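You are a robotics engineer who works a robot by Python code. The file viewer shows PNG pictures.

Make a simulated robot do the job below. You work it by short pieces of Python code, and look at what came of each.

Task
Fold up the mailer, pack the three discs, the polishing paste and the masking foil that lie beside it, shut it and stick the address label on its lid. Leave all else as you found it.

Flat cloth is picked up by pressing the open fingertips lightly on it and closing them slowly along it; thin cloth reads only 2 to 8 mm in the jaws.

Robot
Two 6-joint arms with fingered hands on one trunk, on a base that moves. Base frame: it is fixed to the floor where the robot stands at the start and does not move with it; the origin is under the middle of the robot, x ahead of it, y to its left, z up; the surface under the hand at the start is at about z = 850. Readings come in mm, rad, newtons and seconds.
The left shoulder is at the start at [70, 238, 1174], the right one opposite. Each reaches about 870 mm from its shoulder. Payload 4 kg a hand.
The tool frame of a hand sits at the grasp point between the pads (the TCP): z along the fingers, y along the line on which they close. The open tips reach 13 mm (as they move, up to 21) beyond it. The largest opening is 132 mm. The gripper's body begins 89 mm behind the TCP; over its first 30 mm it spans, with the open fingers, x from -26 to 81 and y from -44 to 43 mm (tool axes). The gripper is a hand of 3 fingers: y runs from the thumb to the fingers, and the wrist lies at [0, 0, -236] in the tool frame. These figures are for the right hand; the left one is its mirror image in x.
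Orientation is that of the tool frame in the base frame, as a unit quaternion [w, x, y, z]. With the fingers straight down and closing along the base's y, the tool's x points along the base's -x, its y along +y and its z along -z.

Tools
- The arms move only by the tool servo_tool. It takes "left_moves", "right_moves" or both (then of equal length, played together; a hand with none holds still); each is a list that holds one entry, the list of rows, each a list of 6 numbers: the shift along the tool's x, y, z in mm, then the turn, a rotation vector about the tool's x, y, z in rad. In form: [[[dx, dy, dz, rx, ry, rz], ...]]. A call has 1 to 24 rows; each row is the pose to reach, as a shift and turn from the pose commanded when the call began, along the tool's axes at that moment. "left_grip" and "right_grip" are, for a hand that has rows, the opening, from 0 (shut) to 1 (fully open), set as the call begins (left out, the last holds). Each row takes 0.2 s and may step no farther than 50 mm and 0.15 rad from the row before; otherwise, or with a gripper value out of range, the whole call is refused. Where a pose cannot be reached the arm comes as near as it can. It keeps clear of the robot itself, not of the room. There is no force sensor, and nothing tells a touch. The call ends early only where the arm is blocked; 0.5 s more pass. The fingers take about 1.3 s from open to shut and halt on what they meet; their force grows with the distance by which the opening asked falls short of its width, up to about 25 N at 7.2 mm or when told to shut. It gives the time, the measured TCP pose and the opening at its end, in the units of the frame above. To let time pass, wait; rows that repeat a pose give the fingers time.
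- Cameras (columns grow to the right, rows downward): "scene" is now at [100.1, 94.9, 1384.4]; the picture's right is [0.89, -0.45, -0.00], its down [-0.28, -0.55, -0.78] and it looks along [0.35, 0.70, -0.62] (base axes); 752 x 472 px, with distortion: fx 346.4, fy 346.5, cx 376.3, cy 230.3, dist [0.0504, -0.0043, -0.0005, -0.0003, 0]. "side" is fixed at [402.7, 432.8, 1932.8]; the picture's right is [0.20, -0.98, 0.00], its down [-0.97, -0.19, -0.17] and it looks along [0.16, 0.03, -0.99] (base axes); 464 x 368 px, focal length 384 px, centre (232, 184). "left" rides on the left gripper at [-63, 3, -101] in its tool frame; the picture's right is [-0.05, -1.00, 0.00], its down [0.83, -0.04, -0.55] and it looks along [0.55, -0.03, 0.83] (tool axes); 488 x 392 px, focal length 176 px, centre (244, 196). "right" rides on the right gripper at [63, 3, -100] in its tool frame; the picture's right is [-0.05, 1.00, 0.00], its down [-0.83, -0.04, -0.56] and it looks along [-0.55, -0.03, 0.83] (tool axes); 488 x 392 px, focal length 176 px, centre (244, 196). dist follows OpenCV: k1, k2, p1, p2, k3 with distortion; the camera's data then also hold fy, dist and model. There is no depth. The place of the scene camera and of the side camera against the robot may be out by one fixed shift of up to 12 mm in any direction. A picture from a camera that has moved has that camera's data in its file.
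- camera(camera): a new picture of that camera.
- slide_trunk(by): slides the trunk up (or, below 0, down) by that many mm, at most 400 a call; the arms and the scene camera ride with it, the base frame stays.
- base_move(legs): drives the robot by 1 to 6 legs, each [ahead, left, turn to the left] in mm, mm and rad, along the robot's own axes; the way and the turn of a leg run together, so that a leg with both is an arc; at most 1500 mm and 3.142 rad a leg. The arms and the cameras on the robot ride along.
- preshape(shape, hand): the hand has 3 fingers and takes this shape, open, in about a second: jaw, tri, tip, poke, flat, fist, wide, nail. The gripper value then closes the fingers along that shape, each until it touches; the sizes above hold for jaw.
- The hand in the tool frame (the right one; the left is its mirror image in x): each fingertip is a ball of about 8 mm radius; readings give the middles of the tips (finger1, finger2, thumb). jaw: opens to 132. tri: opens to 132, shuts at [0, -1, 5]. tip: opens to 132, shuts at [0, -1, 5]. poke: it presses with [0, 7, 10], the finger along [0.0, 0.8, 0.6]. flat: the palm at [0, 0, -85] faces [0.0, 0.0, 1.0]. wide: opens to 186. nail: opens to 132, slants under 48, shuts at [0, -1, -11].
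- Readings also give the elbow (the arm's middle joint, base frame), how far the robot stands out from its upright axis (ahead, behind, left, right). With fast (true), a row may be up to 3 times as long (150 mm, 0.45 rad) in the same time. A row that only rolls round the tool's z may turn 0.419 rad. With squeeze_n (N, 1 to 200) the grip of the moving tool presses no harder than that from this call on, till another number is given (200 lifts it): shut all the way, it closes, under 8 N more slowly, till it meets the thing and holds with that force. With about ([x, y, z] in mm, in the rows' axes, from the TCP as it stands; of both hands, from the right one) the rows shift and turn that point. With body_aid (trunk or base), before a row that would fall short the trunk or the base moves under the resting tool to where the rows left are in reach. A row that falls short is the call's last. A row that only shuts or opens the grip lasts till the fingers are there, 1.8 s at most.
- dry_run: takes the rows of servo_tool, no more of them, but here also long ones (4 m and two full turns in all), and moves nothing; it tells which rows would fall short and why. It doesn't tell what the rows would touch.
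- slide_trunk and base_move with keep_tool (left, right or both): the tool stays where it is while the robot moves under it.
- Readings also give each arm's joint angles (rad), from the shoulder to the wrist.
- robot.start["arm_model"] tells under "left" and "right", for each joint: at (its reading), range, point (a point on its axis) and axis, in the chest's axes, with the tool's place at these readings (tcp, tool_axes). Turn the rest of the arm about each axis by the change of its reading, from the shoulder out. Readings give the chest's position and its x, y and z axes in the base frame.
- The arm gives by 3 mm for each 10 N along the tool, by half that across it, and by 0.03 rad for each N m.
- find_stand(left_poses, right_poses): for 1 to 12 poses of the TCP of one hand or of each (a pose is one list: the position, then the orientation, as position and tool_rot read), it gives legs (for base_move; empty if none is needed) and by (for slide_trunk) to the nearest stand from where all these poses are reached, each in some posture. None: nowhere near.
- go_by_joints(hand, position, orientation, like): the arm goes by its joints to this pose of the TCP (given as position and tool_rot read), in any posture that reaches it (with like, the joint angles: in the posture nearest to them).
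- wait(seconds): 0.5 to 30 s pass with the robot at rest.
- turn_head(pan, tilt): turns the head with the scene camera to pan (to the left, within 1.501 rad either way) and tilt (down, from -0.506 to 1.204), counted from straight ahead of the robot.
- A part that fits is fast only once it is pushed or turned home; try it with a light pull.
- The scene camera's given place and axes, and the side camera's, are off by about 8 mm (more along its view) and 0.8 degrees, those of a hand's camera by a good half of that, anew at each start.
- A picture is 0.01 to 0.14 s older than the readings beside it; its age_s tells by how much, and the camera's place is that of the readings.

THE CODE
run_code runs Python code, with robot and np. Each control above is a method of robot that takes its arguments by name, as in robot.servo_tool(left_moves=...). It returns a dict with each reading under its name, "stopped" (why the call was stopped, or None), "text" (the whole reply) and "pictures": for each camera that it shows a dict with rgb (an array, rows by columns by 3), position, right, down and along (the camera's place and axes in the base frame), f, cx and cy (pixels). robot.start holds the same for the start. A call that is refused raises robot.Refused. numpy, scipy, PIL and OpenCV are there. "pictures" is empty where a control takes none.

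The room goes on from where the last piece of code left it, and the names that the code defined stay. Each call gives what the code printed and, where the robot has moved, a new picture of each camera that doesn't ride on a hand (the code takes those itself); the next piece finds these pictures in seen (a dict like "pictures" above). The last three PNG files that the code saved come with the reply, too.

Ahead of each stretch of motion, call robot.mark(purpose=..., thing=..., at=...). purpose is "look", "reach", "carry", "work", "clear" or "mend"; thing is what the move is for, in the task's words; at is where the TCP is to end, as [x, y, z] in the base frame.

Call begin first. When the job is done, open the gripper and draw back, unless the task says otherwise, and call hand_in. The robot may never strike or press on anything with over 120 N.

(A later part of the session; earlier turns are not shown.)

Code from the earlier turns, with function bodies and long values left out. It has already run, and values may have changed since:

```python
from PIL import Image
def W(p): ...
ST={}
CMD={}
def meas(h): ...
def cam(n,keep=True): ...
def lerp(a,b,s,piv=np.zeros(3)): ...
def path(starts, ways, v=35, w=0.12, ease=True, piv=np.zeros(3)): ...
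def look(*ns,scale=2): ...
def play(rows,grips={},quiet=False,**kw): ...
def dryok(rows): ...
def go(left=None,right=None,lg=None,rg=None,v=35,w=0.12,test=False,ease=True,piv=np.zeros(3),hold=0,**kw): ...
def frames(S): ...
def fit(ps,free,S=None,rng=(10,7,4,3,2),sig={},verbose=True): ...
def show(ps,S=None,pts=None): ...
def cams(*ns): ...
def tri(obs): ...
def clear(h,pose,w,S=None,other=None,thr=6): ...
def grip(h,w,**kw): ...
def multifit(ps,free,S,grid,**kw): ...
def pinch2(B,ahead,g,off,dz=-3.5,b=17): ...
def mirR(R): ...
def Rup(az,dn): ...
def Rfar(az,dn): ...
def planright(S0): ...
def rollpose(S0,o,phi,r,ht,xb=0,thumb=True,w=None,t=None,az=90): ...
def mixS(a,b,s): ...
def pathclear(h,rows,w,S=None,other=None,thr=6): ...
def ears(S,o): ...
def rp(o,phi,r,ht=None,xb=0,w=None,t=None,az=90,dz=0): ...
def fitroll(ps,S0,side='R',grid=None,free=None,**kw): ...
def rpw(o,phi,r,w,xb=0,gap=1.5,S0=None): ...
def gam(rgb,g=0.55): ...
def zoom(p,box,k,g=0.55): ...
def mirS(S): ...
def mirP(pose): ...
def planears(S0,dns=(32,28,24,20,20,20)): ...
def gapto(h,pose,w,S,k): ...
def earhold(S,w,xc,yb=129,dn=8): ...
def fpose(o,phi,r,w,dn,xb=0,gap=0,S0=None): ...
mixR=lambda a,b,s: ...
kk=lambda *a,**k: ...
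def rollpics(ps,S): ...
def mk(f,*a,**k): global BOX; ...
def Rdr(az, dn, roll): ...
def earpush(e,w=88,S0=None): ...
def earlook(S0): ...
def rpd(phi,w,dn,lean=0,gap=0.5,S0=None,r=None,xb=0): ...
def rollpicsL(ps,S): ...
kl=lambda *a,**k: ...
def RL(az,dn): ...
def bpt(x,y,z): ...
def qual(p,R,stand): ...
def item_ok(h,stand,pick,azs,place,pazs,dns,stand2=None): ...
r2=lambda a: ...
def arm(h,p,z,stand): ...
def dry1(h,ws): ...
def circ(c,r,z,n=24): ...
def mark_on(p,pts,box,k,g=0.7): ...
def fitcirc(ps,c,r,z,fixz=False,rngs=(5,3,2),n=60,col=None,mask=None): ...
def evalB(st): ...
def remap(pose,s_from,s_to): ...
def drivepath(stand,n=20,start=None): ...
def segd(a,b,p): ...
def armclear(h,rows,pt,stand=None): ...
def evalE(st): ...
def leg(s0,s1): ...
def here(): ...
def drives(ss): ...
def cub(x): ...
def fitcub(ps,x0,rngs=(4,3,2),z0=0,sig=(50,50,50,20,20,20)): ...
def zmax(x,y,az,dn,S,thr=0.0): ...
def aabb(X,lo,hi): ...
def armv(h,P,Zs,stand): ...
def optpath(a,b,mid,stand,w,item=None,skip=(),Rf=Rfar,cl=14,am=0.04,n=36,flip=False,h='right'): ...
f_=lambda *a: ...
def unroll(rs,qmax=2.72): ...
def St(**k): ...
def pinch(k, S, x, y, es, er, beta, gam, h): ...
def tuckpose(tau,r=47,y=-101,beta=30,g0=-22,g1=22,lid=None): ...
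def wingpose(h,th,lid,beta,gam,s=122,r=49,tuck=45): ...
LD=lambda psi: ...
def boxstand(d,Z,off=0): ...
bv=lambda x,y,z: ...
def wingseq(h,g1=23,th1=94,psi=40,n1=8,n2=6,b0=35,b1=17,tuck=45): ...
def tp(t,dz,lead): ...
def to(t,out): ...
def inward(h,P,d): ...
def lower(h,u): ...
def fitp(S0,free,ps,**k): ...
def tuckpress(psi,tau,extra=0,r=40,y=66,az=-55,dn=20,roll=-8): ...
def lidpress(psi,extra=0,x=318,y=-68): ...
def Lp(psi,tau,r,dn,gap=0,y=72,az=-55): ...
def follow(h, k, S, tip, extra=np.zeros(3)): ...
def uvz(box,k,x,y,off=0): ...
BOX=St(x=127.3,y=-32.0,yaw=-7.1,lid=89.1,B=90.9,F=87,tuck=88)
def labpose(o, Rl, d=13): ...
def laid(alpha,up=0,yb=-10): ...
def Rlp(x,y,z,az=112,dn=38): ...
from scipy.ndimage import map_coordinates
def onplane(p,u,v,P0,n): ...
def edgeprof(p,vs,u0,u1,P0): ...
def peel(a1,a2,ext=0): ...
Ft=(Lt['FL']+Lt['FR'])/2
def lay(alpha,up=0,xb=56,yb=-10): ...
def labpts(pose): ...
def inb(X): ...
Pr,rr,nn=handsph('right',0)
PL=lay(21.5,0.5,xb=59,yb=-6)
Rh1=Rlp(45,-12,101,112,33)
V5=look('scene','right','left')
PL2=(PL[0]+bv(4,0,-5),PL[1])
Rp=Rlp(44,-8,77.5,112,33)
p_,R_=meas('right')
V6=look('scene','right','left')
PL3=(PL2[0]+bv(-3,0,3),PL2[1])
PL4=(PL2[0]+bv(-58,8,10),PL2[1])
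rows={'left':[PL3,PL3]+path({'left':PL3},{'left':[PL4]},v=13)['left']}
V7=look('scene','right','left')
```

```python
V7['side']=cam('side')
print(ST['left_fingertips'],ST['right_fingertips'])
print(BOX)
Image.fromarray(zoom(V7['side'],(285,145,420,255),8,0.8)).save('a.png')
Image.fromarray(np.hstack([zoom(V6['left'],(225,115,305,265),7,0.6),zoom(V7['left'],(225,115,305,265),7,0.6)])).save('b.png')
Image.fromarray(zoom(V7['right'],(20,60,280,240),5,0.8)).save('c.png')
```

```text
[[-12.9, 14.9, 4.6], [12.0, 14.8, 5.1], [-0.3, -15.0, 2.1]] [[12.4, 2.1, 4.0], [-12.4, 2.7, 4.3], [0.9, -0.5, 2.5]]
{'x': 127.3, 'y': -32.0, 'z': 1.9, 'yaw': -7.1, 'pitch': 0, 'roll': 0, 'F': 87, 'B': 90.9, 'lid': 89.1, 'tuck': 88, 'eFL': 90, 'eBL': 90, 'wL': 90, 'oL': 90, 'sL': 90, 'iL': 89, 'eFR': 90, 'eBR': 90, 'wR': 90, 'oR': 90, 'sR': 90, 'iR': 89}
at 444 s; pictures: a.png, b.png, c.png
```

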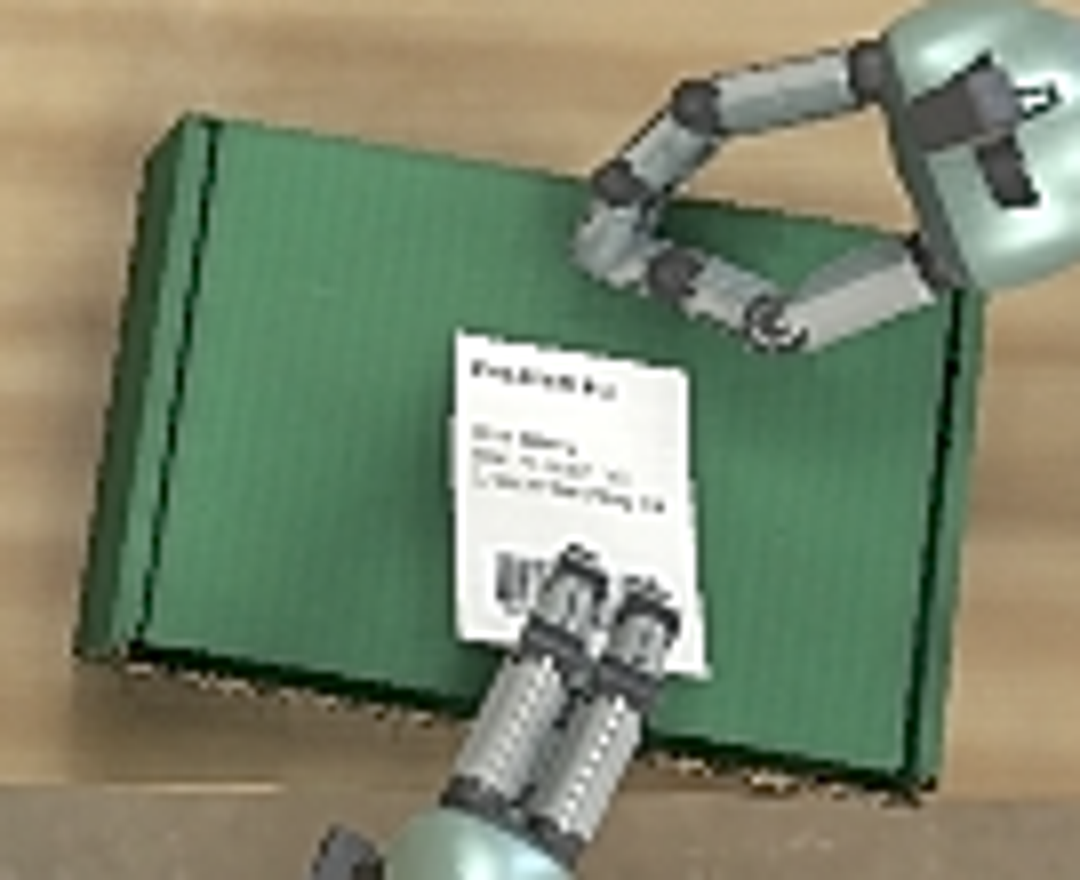

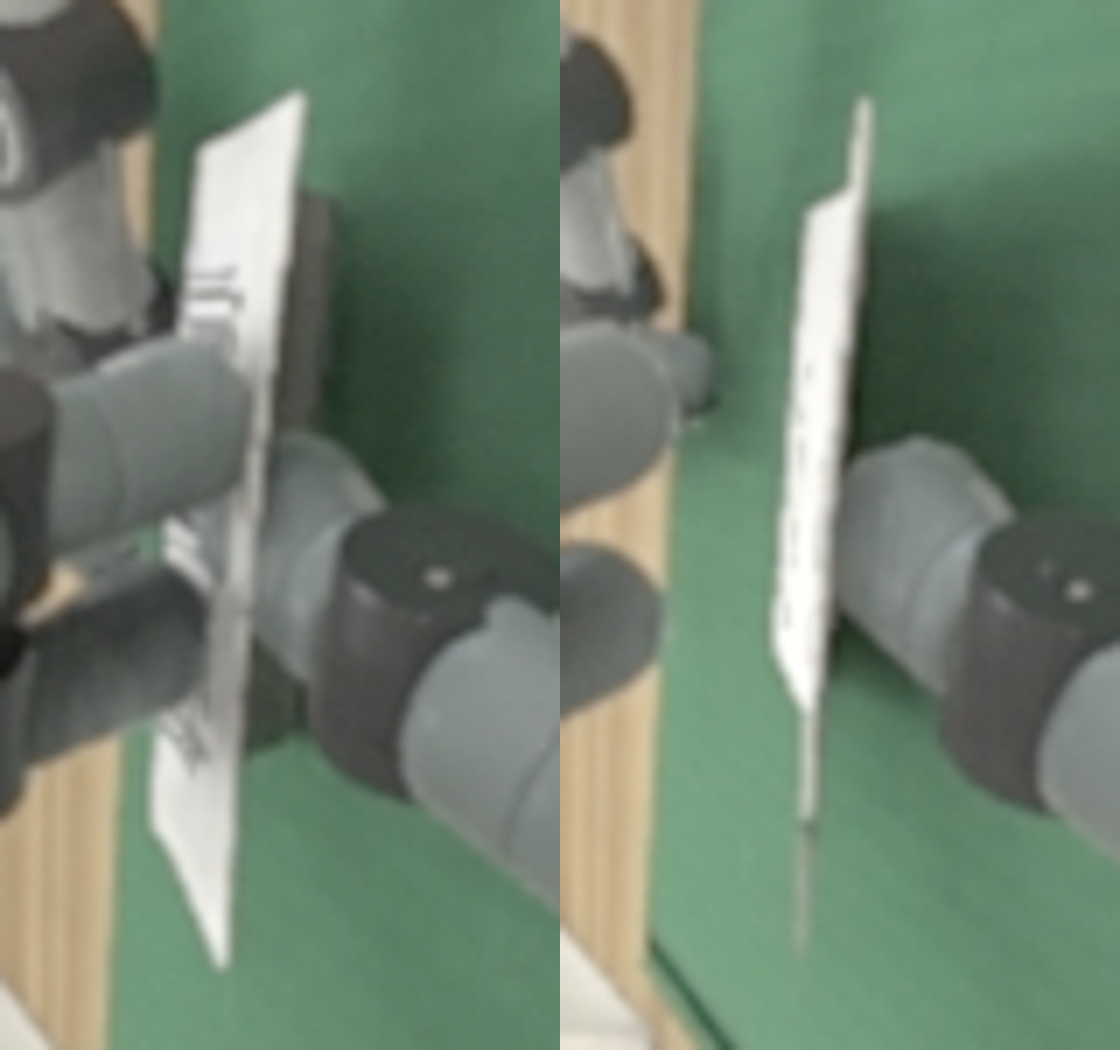

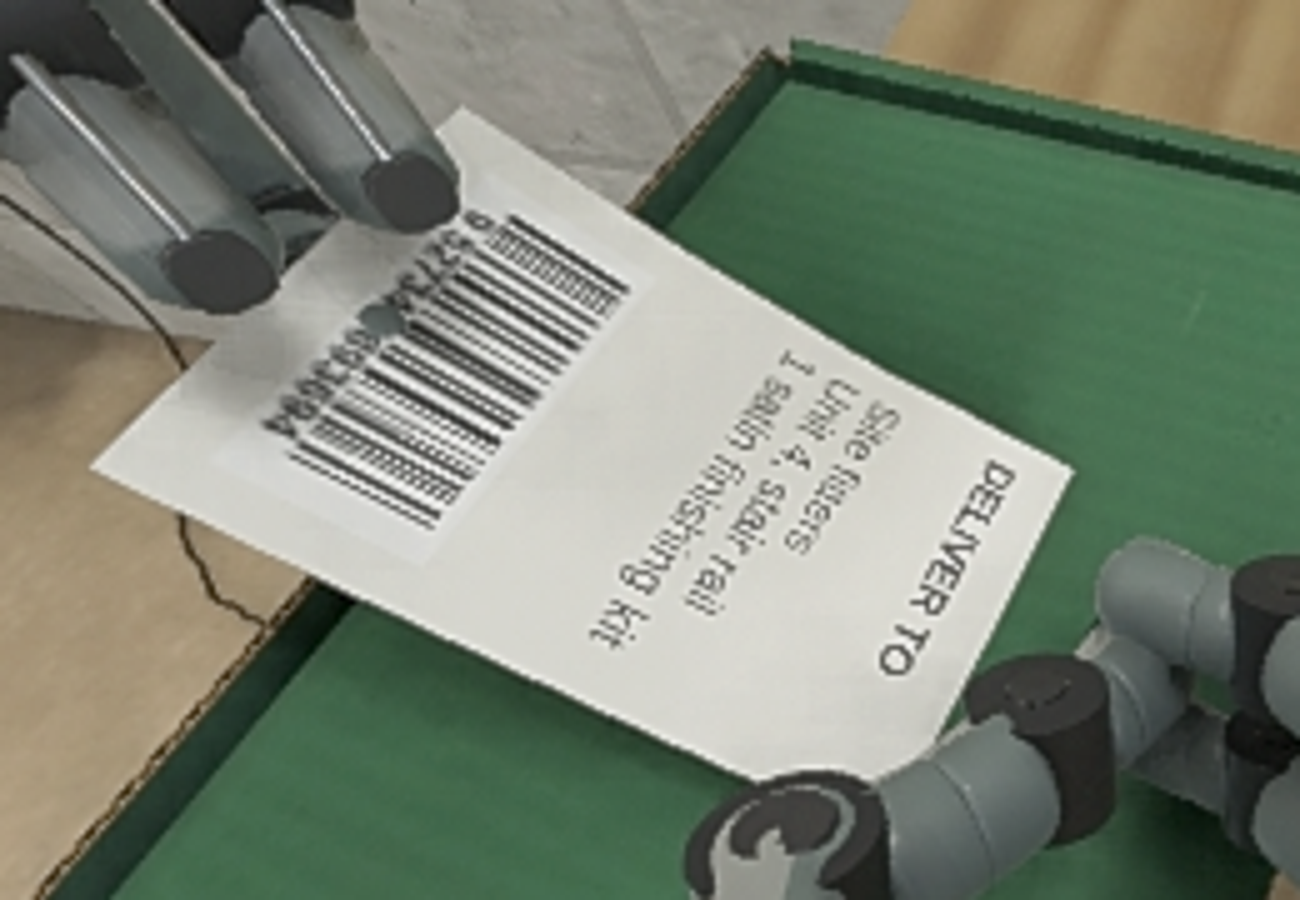

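```python
BOXold=dict(BOX)
B2=multifit([V7['scene'],V7['side'],V7['right'],V7['left']],['x','y','yaw'],BOX,{'x':[112,106],'y':[-32,-26],'yaw':[-7,-9]})
B2=fit([V7['scene'],V7['side'],V7['right'],V7['left']],['x','y','yaw','lid','F'],B2,rng=(4,3,2))
BOX.update({k:B2[k] for k in('x','y','yaw')}); Rb=frames(BOX)['base'][1]; yw=BOX['yaw']
r,s,d=V7['right'],V7['scene'],V7['side']
C7={'FL':tri([(r,234.1,153.5),(s,363.2,229.2),(d,341.75,185.75)]),'FR':tri([(s,389.8,245.2),(d,370.5,190.5)]),'NR':tri([(r,37.5,152.9),(s,360.2,264.1),(d,373,229.1)]),'NL':tri([(r,111.5,80.9),(d,341.75,224.5)])}
pm,Rm=meas('left')
for k,X in C7.items(): print(k,inb(X).round(1),(Rm.T@(X-pm)).round(1))
print('thumb',inb(pm+Rm@np.array(ST['left_fingertips'][2])).round(1))
p_,R_=meas('right'); print('rtip',inb(p_+R_@np.array(ST['right_fingertips'][1])).round(1))
e=C7['FR']-C7['NR']; n_=np.cross([0,0,1],e); n_/=np.linalg.norm(n_)
g=s['rgb'].astype(float)[...,0]
for u in np.arange(362,390,2):
    vs=np.arange(240,270,0.1); I=map_coordinates(g,[vs,np.full_like(vs,u)],order=1); i=np.where(I>140)[0]
    if len(i): print(inb(onplane(s,u,vs[i[-1]],C7['NR'],n_)).round(1),end=' ')
show([V7['scene'],V7['right'],V7['left']],B2)
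```

```text
score 0.633 {'x': 106.3, 'y': -28.5, 'yaw': -8.8}
{'x': 105.8, 'y': -28.3, 'yaw': -9.0, 'lid': 89.9, 'F': 87.9} med 0.09
FL [29.7 37.2 78.8] [ 73.5 -12.1  86.8]
FR [ 30.6 -38.9  78.5] [  2.9 -13.2 115.3]
NR [-73.2 -38.9 127.9] [-38.8  -5.2   8.5]
NL [-75.3  37.  125.5] [ 31.6  -7.  -20.1]
thumb [-69.5  -0.8 115.3]
rtip [64.3 -8.  85.8]
[-68.8 -38.9 127.2] [-62.4 -38.9 123.8] [-56.  -38.9 120.6] [-49.4 -38.9 117.4] [-42.7 -38.9 113. ] [-35.9 -38.9 109.3] [-29.  -38.9 106.7] [-22.  -38.9 102.5] [-14.8 -38.9  98.6] [ -7.5 -38.9  94.2] [ -0.1 -38.9  92.2] [  7.4 -38.9  88.6] [ 15.  -38.9  84.4] [ 22.8 -38.9  81.9]
at 444 s; pictures: a.png, b.png, c.png
```

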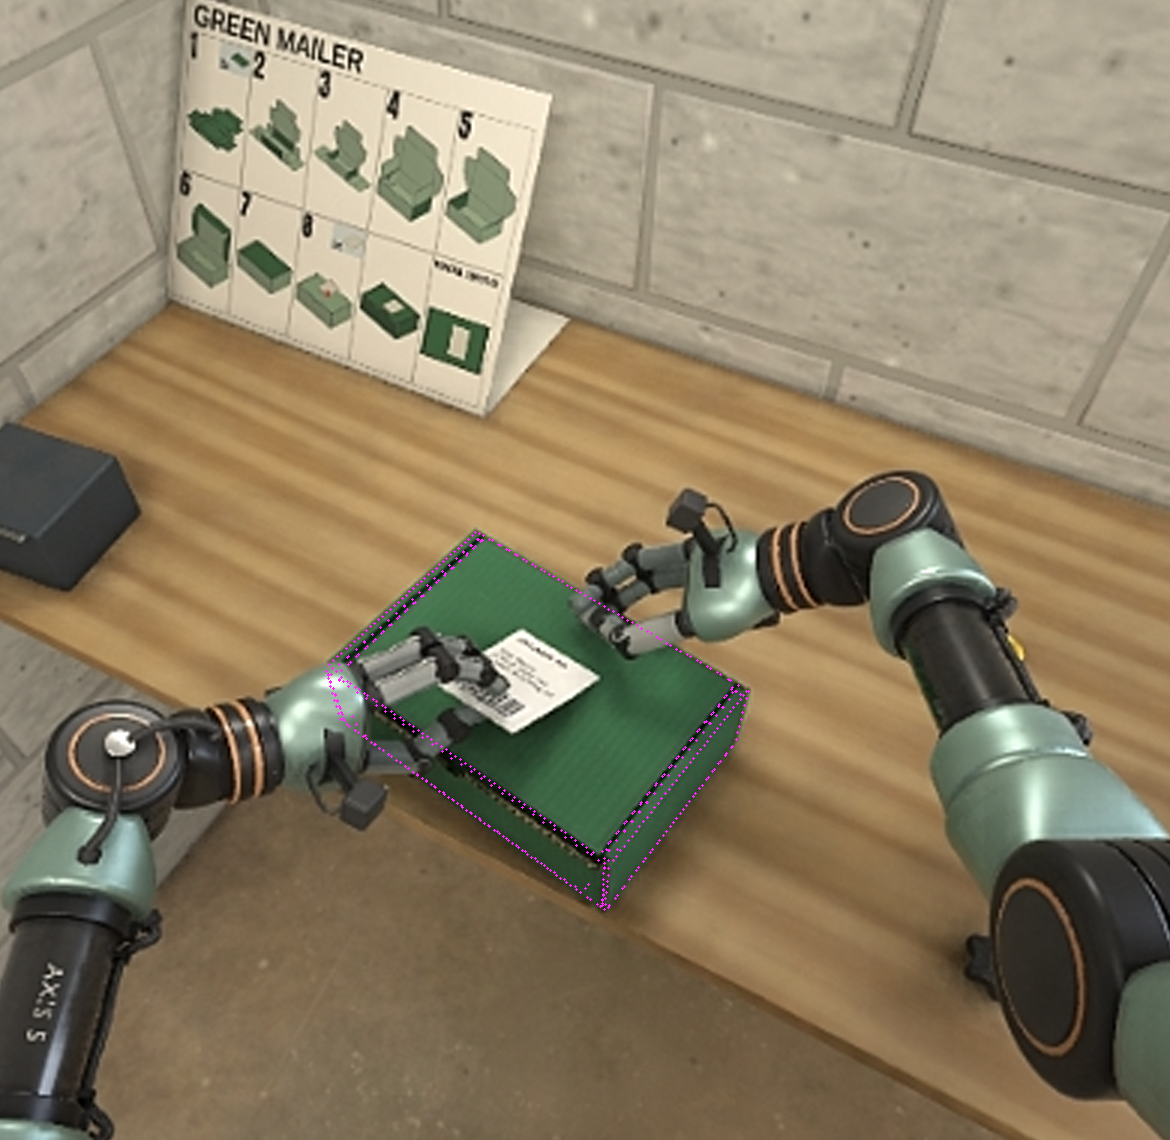

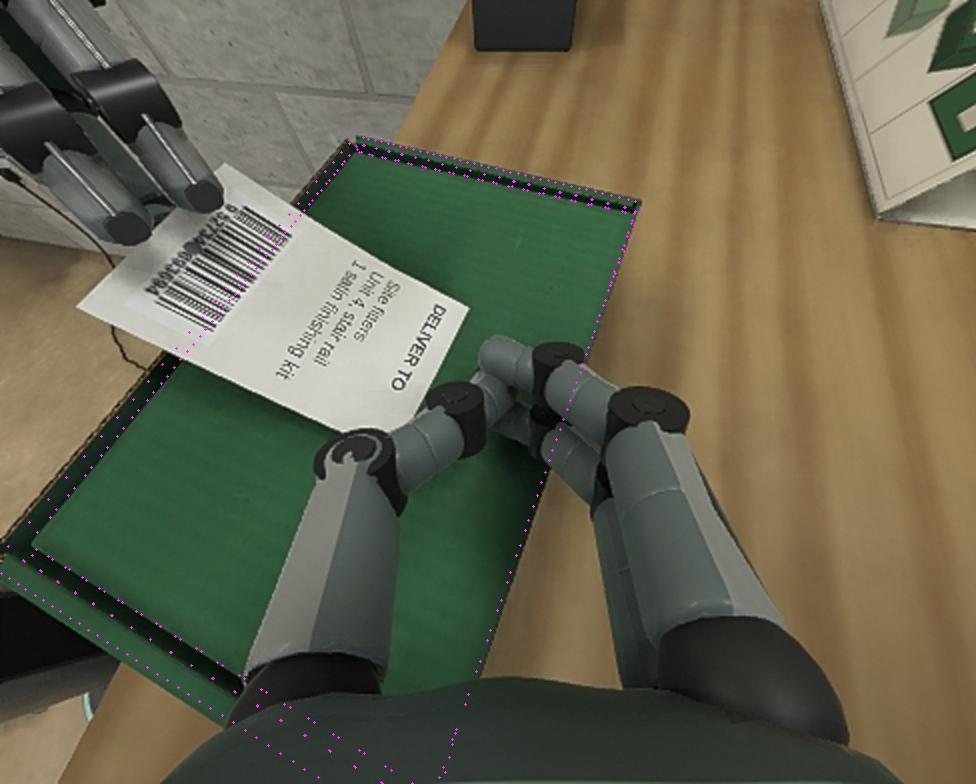

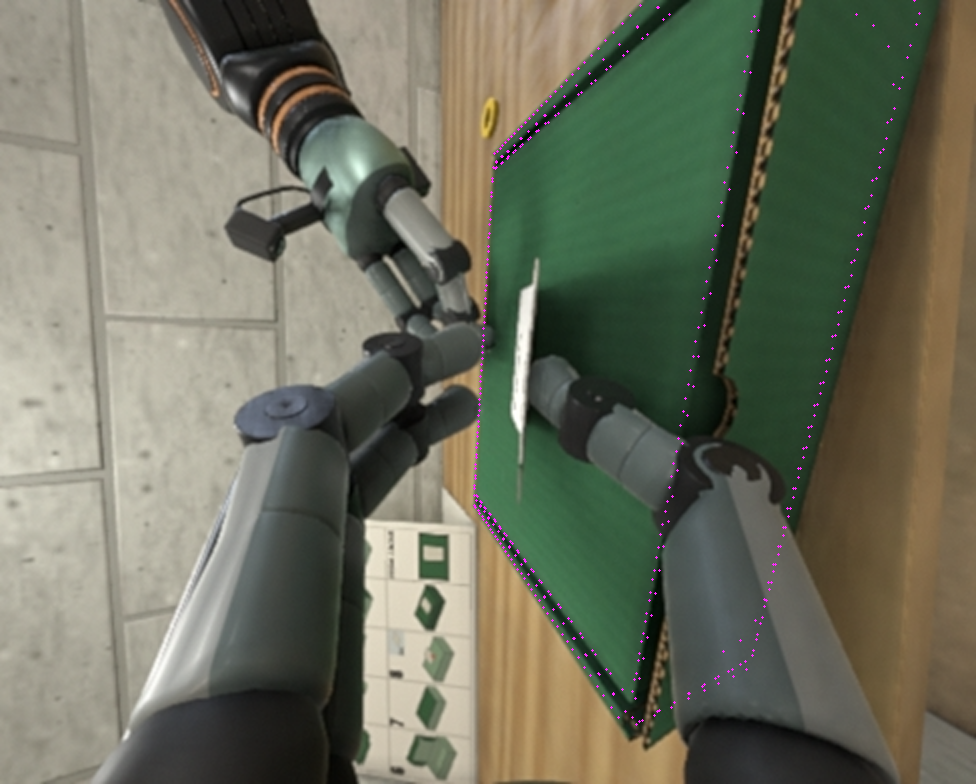

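```python
pin=np.array([0,-3.5,4.5])
pm,Rm=CMD['left']; print('pinch now',inb(pm+Rm@pin).round(1), 'near edge', inb((C7['NL']+C7['NR'])/2).round(1))
Rk=CMD['left'][1]
def LP(x,z,y=0,R=None):
    R=Rk if R is None else R
    return bpt(x,y,z)-R@pin,R
def chain(P,x2=19.3,yb=-1):
    # label points with the far third flat and the rest straight to the pinch
    a=np.array([x2,yb,79.]); b=inb(P[0]+P[1]@pin); b[1]=yb; b=a+(b-a)/np.linalg.norm(b-a)*77
    return np.array([bpt(*(a*(1-s)+b*s+[0,y,0])) for s in np.linspace(0.1,1,12) for y in np.linspace(-38,38,9)])
for z in (114,117,120): print(z,clear('left',LP(-36,z),0,thr=20)[:2],clear('left',LP(-36,z),16,thr=20)[:2],arm('left',LP(-36,z)[0],Rk[:,2],None)[:2])
for x in (30,34,38):
  for az,dn in((112,33),(105,33),(112,40)):
    P=Rlp(x,-4,75,az,dn); Xr=P[0]+Pr@P[1].T; D=np.linalg.norm(chain(LP(-36,117))[:,None]-Xr[None],axis=2)-rr
    print(x,az,dn,arm('right',P[0],P[1][:,2],None)[:2],D.min().round(1),nn[D.min(0).argmin()],clear('right',P,0,other=(LP(-36,117),16),thr=8))
```

```text
pinch now [-63.1  -2.  126.7] near edge [-74.2  -0.9 126.7]
114 [('F', 'th2', 10.1), ('lid', 'th2', 10.5)] [('F', 'th2', 3.0), ('lid', 'th2', 4.5)] (np.float64(0.15294685112694925), array([0.15, 0.01, 1.4 , 1.07]))
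117 [('F', 'th2', 13.1), ('lid', 'th2', 13.5)] [('F', 'th2', 5.9), ('lid', 'th2', 7.2)] (np.float64(0.15305427500116187), array([0.15, 0.01, 1.41, 1.07]))
120 [('F', 'th2', 16.1), ('lid', 'th2', 16.4)] [('F', 'th2', 8.9), ('lid', 'th2', 10.0)] (np.float64(0.1531624385409849), array([0.15, 0.01, 1.42, 1.08]))
30 112 33 (np.float64(0.043236588098338455), array([ 0.54, -0.1 ,  0.91,  1.23])) 4.7 thtip [('lid', 'f2tip', -3.7)]
30 105 33 (np.float64(0.01988087875452517), array([ 0.45, -0.12,  1.06,  1.16])) 5.0 thtip [('lid', 'f2tip', -3.7)]
30 112 40 (np.float64(0.006311608043977374), array([ 0.55, -0.13,  0.96,  1.27])) 3.8 thtip [('lid', 'f2tip', -3.7)]
34 112 33 (np.float64(0.048633310196656634), array([ 0.56, -0.09,  0.89,  1.23])) 7.4 thtip [('lid', 'f2tip', -3.7)]
34 105 33 (np.float64(0.02580496729882352), array([ 0.46, -0.11,  1.04,  1.16])) 7.8 thtip [('lid', 'f2tip', -3.7)]
34 112 40 (np.float64(0.012171901855504985), array([ 0.56, -0.13,  0.94,  1.27])) 6.5 thtip [('lid', 'f2tip', -3.7)]
38 112 33 (np.float64(0.05393995901783674), array([ 0.57, -0.09,  0.87,  1.23])) 10.6 thtip [('lid', 'f2tip', -3.7)]
38 105 33 (np.float64(0.0316320499266058), array([ 0.47, -0.11,  1.02,  1.16])) 10.9 thtip [('lid', 'f2tip', -3.7)]
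38 112 40 (np.float64(0.017936886908570718), array([ 0.58, -0.12,  0.92,  1.27])) 9.7 thtip [('lid', 'f2tip', -3.7)]
at 444 s; pictures: none, as the robot has not moved
```

```python
robot.mark(purpose='mend',thing='address label',at=W(LP(-35,124)[0]).tolist())
Ru=Rlp(52,-6,104,112,33)
rows=path(CMD,{'right':[Ru]},v=10); rows['left']=[CMD['left']]*len(rows['right']); print(len(rows['right']),dryok(rows))
play(rows,{'left':0})
print(ST['left_fingertips'])
go(left=[LP(-50,128,-1.5),LP(-35,123,-1.5)],right=[Rlp(44,-5,106,112,33),Rlp(37,-3,106,112,33)],v=10)
V8=look('scene','right','left'); V8['side']=cam('side')
Image.fromarray(zoom(V8['scene'],(300,180,460,335),7,0.8)).save('a.png')
B2=fit([V8[k] for k in V8],['x','y','yaw'],BOX,rng=(7,4,3,2))
```

```text
5 True
 right: t=445.7 at [150.1 -41.9 125.5] dev [-1.1 -0.9 -1.7] rot [ 0.  -0.3  0.3] w=0.1
 left: t=445.7 at [ 40.6 -17.2 132.1] dev [-0.2  1.  -1.3] rot [-0.3  0.  -0.1] w=3.8
[[-12.5, 4.4, 3.9], [12.2, 3.4, 4.3], [0.0, -10.0, 3.0]]
 left: t=447.0 at [ 70.  -20.2 129.3] dev [ 1.4  2.  -0.4] rot [-0.3  0.  -0.1] w=1.2
 right: t=447.0 at [136.8 -35.1 128.4] dev [-0.   0.6 -0.8] rot [-0.  -0.3  0.3] w=0.1
{'x': 105.4, 'y': -27.9, 'yaw': -9.1} med 0.02
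at 449 s; pictures: scene, side, b.png, c.png, a.png
```

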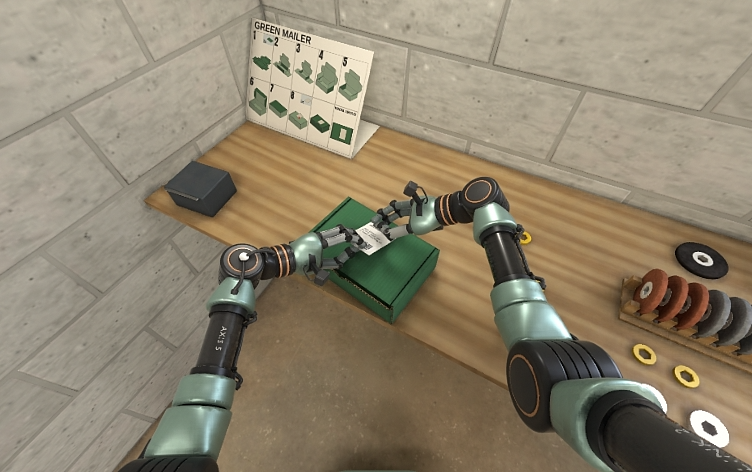

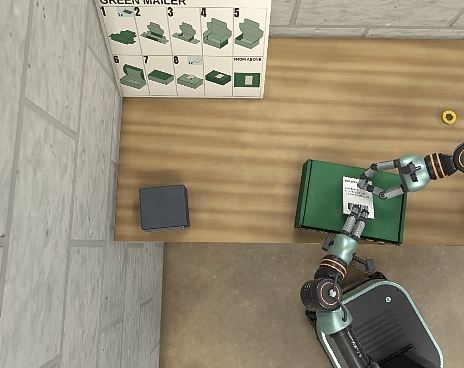

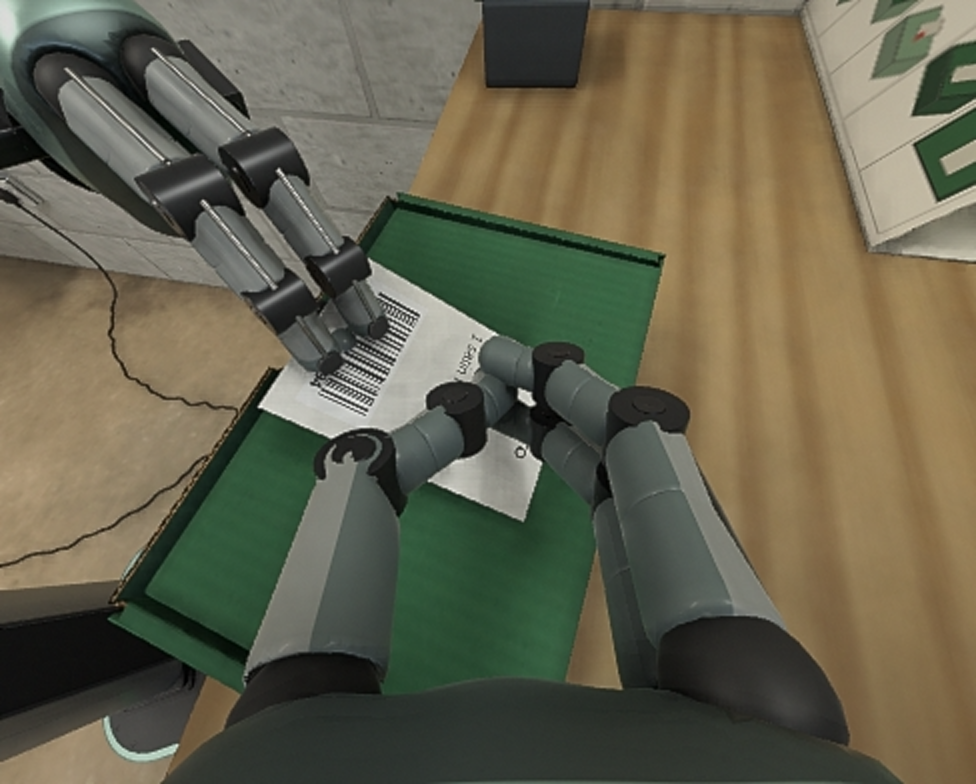

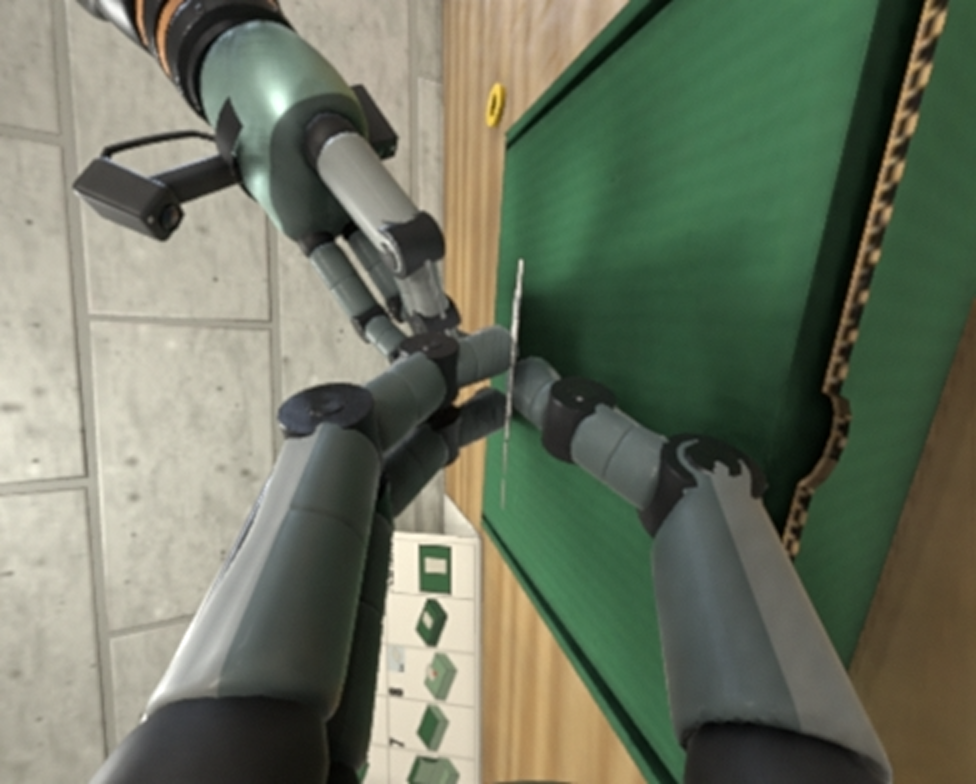

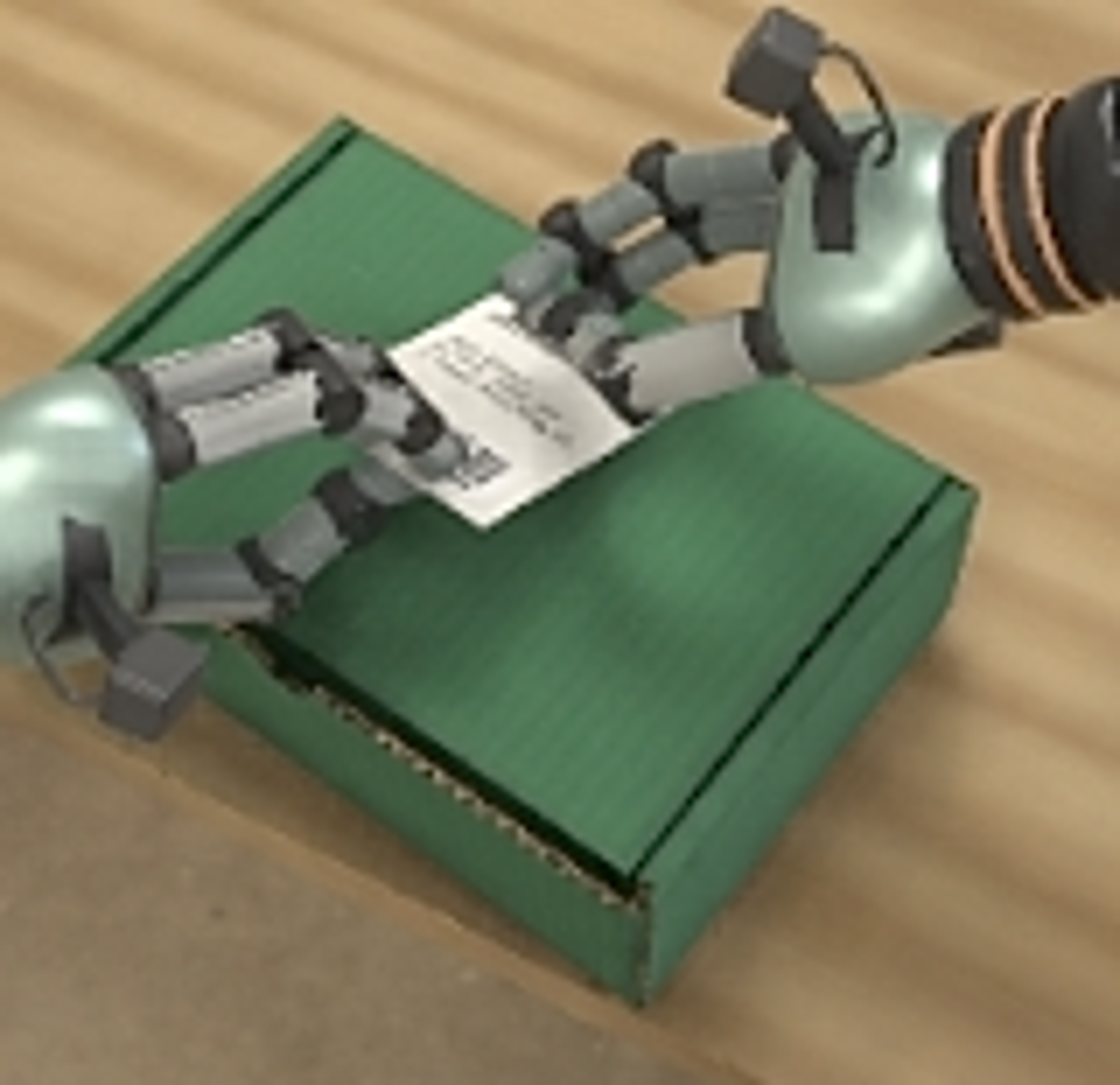

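```python
r,s,d=V8['right'],V8['scene'],V8['side']
print('FR',inb(onplane(r,261.7,260.2,bpt(0,0,79),np.array([0,0,1.]))).round(1), 'FL',inb(onplane(s,300+497/7-.5,180+292/7-.5,bpt(0,0,79),np.array([0,0,1.]))).round(1))
print('NR',inb(tri([(r,128.7,203.5),(s,300+485/7-.5,180+528/7-.5)])).round(1))
pm,Rm=meas('left'); print([inb(pm+Rm@np.array(t)).round(1) for t in ST['left_fingertips']])
```

```text
FR [ 56.9 -37.1  79. ] FL [58.4 39.2 79. ]
NR [-45.5 -37.7 128.9]
[array([-35.9, -10. , 131.1]), array([-27.6,  12.2, 127.3]), array([-37.6,   1.1, 117.1])]
at 449 s; pictures: none, as the robot has not moved
```

```python
Rp=Rlp(37,-1,74.5,112,33)
robot.mark(purpose='work',thing='address label',at=W(Rp[0]).tolist())
go(left=[LP(-35.5,122.5,-1.5),LP(-37,118,-1.5)],right=[Rlp(37,-1,90,112,33),Rp],v=8)
p_,R_=meas('right'); print(inb(p_+R_@np.array(ST['right_fingertips'][1])).round(1),ST['right_fingertips'])
V9a=cams('right','left')
robot.mark(purpose='clear',thing='address label',at=W(LP(-80,124,6)[0]).tolist())
grip('left',18,squeeze_n=25)
V9=look('scene','right','left')
Image.fromarray(zoom(V9['scene'],(300,180,460,335),7,0.8)).save('a.png')
Image.fromarray(np.hstack([zoom(V9a[0],(40,60,350,330),3,0.8),zoom(V9['right'],(40,60,350,330),3,0.8)])).save('b.png')
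Image.fromarray(np.hstack([zoom(V9a[1],(200,100,400,290),4,0.7),zoom(V9['left'],(200,100,400,290),4,0.7)])).save('c.png')
```

```text
left: t=450.2 at [ 66.5 -22.4 123.1] dev [-0.1 -0.5 -1.6] rot [-0.3  0.  -0.1] w=1.1
 right: t=450.2 at [137.5 -34.  100.8] dev [ 0.4 -0.3  3.1] rot [ 0.3 -0.4  0.1] w=0.1
[33.4 -2.8 87.7] [[12.4, 2.1, 4.0], [-10.7, 0.2, 4.0], [0.9, -0.5, 2.5]]
left width 20.9 [[-12.0, 17.3, 4.7], [12.2, 16.2, 4.6], [0.0, -20.8, 3.4]] t 452.2
at 453 s; pictures: scene, side, a.png, b.png, c.png
```

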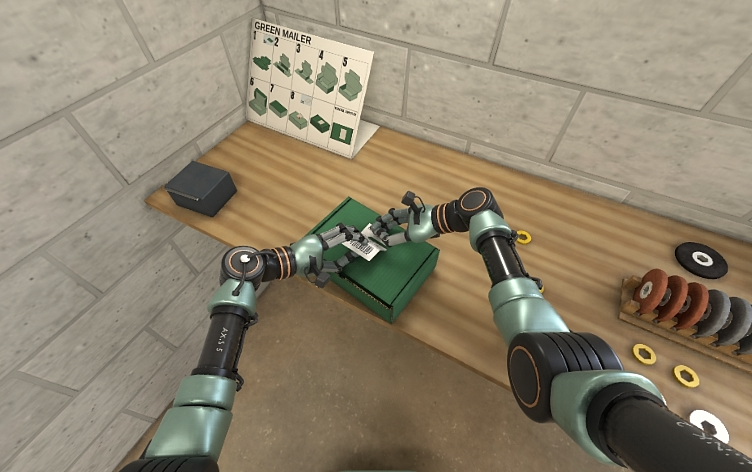

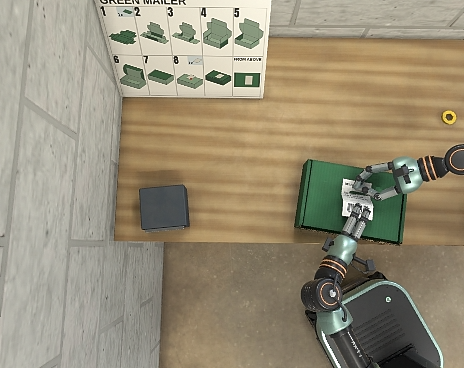

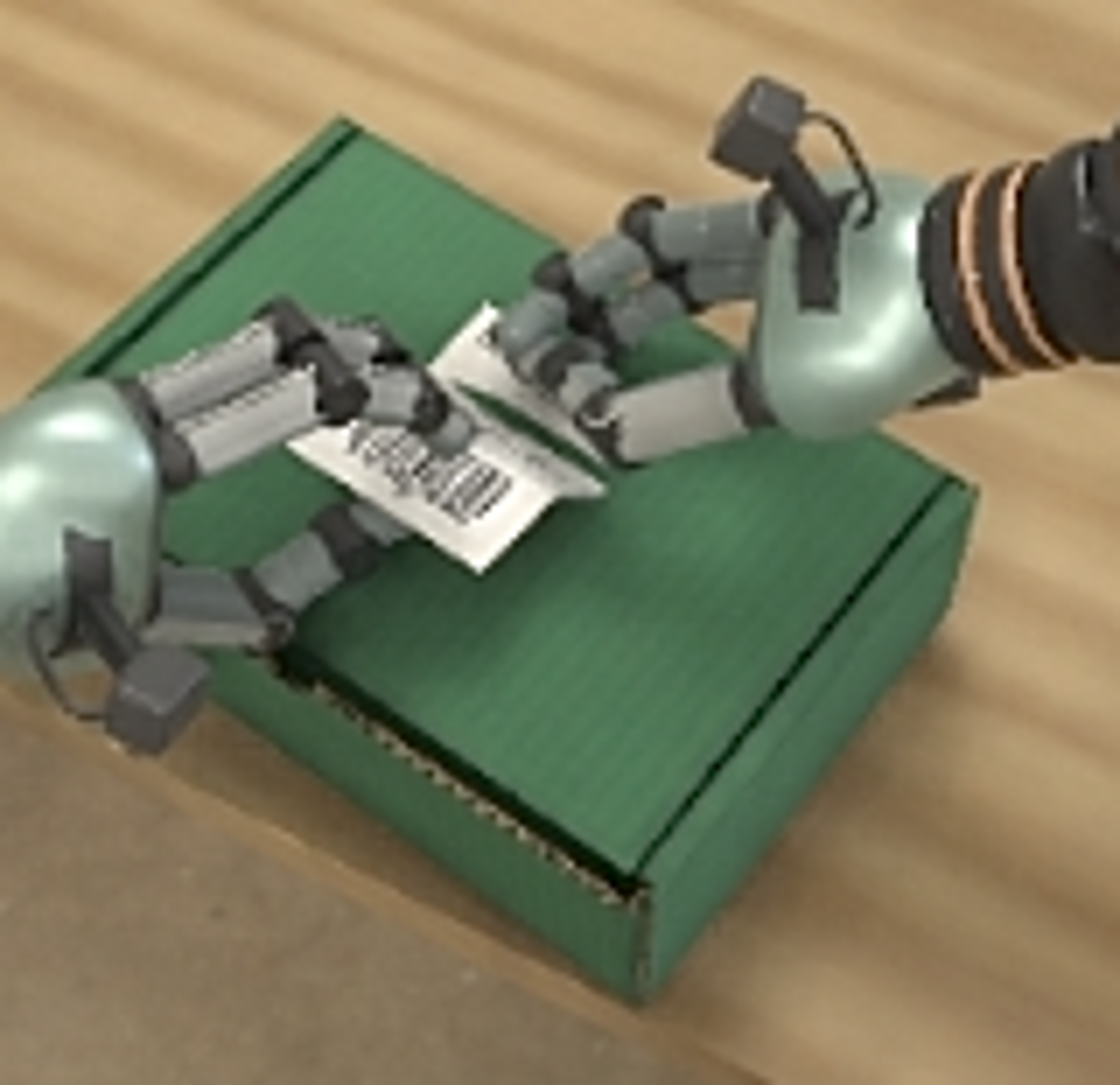

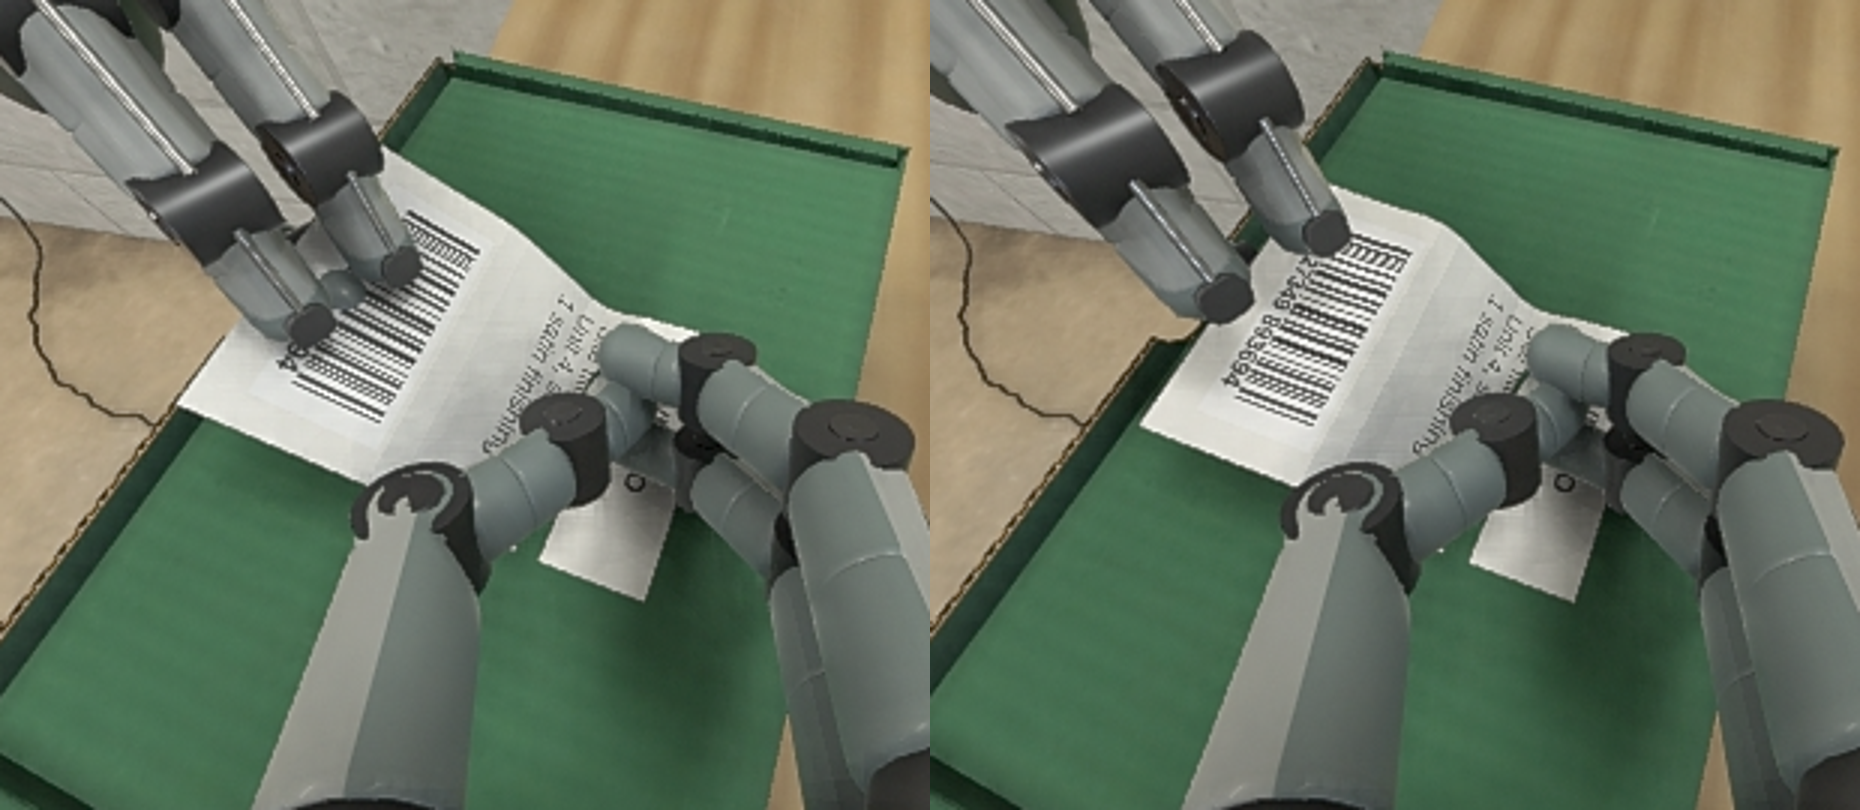

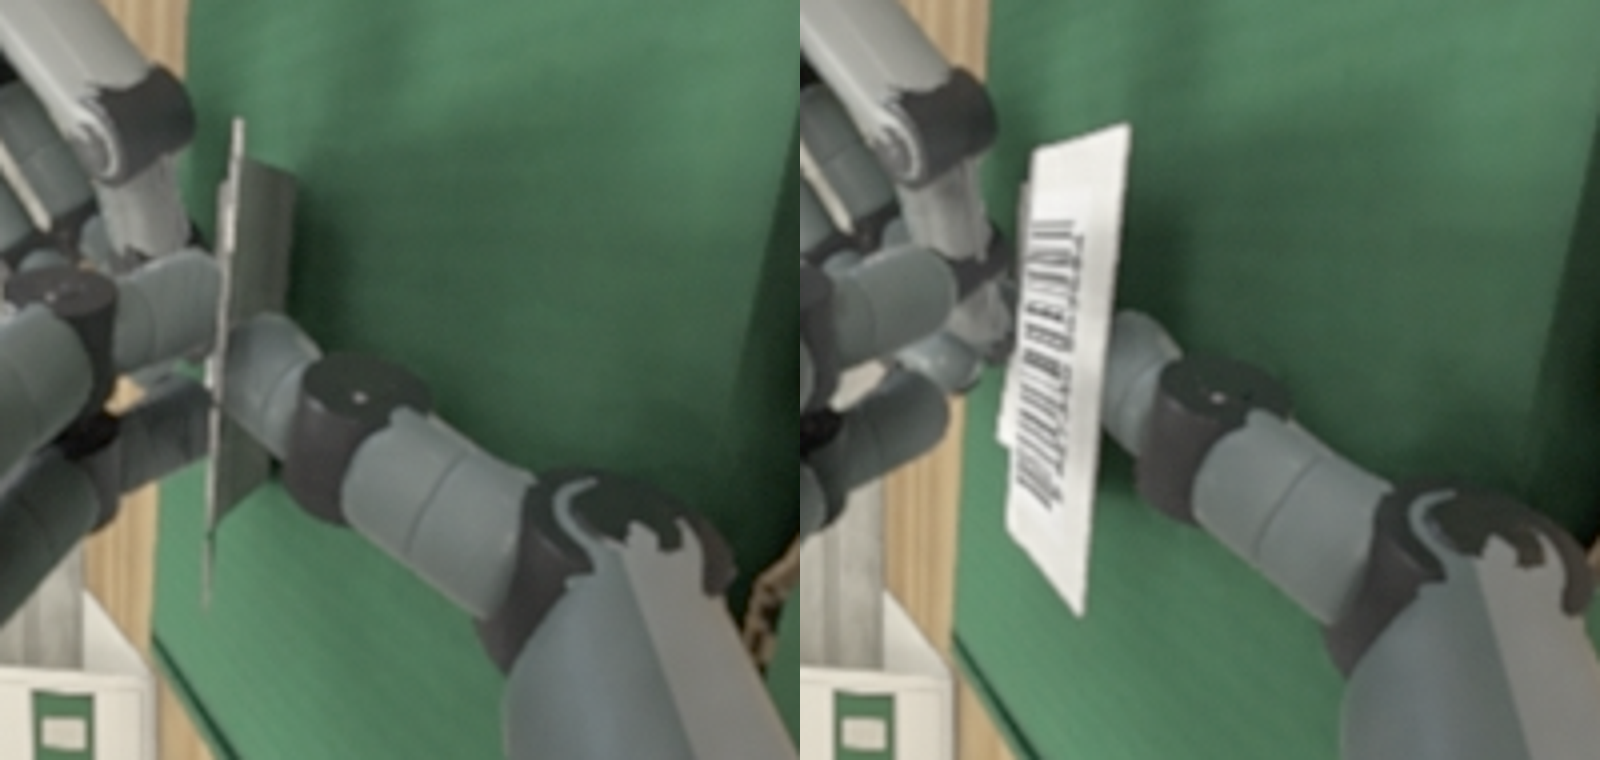

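```python
r,s=V9['right'],V9['scene']; V9['side']=cam('side'); d=V9['side']
zr=lambda x,y:(r,40+(x-930)/3-.5,60+y/3-.5); zs=lambda x,y:(s,300+x/7-.5,180+y/7-.5)
Z=np.array([0,0,1.]); nb=Rb[:,1]
print('FR',inb(onplane(*zr(1575,602),bpt(0,0,79),Z)).round(1),'FL',inb(onplane(*zs(487,303),bpt(0,0,79),Z)).round(1))
print('NR',inb(tri([zr(1141,427),zs(479,574)])).round(1))
for nm,q in (('NR',zs(479,574)),('h1',zs(556,499)),('h2',zs(608,492))): print(nm,inb(onplane(*q,bpt(0,-37.5,0),nb)).round(1))
for nm,q in (('h1L',zr(1445,222)),('h2L',zr(1535,305))): print(nm,inb(onplane(*q,bpt(0,39,0),nb)).round(1))
pm,Rm=meas('left'); print([inb(pm+Rm@np.array(t)).round(1) for t in ST['left_fingertips']], clear('left',(pm,Rm),21,thr=10))
B2=fit([V9[k] for k in V9],['x','y','yaw','lid'],BOX,rng=(4,3,2))
```

```text
FR [ 52.6 -38.1  79. ] FL [52.2 38.8 79. ]
NR [-49.7 -38.9 109.1]
NR [-48.6 -37.5 106.7]
h1 [-10.2 -37.5 101.7]
h2 [ 18.4 -37.5  72.3]
h1L [-11.9  39.  105.4]
h2L [12.6 39.  78.4]
[array([-33.3, -12.7, 138. ]), array([-25.8,   9.9, 133.4]), array([-44.4,  -1.6, 101.2])] [('F', 'th2', 4.1), ('lid', 'th1', 5.6), ('tuck', 'th1', 5.6)]
{'x': 106.4, 'y': -28.1, 'yaw': -9.1, 'lid': 89.5} med 0.1
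at 455 s; pictures: none, as the robot has not moved
```

```python
Rp2=Rlp(37,-1,72,112,33)
PLa=LP(-61,119.5,2)
robot.mark(purpose='clear',thing='address label',at=W(LP(-85,126,6)[0]).tolist())
rl=path(CMD,{'left':[PLa]},v=5,ease=False)['left']
rows={'left':rl,'right':[Rp2]*len(rl)}
print(dryok(rows)); play(rows)
print(ST['left_fingertips'],ST['right_fingertips'])
V10=look('scene','right','left')
Image.fromarray(zoom(V10['scene'],(300,180,460,335),7,0.8)).save('a.png')
B2=fit([V10[k] for k in V10],['x','y','yaw','lid'],BOX,rng=(7,4,3,2))
```

```text
True
 left: t=456.8 at [ 42.3 -15.3 125.1] dev [-1.2 -0.7 -1.1] rot [-0.3  0.  -0.1] w=17.9
 right: t=456.8 at [136.  -33.   98.8] dev [-1.2  0.7  3.6] rot [ 0.4 -0.3  0.5] w=0.1
[[-12.0, 17.3, 4.7], [12.5, 16.9, 5.0], [-0.2, -18.5, 4.3]] [[12.4, 2.1, 4.0], [-12.2, 0.2, 3.0], [0.9, -0.5, 2.5]]
{'x': 103.7, 'y': -27.8, 'yaw': -9.2, 'lid': 89.4} med 0.39
at 458 s; pictures: scene, side, b.png, c.png, a.png
```

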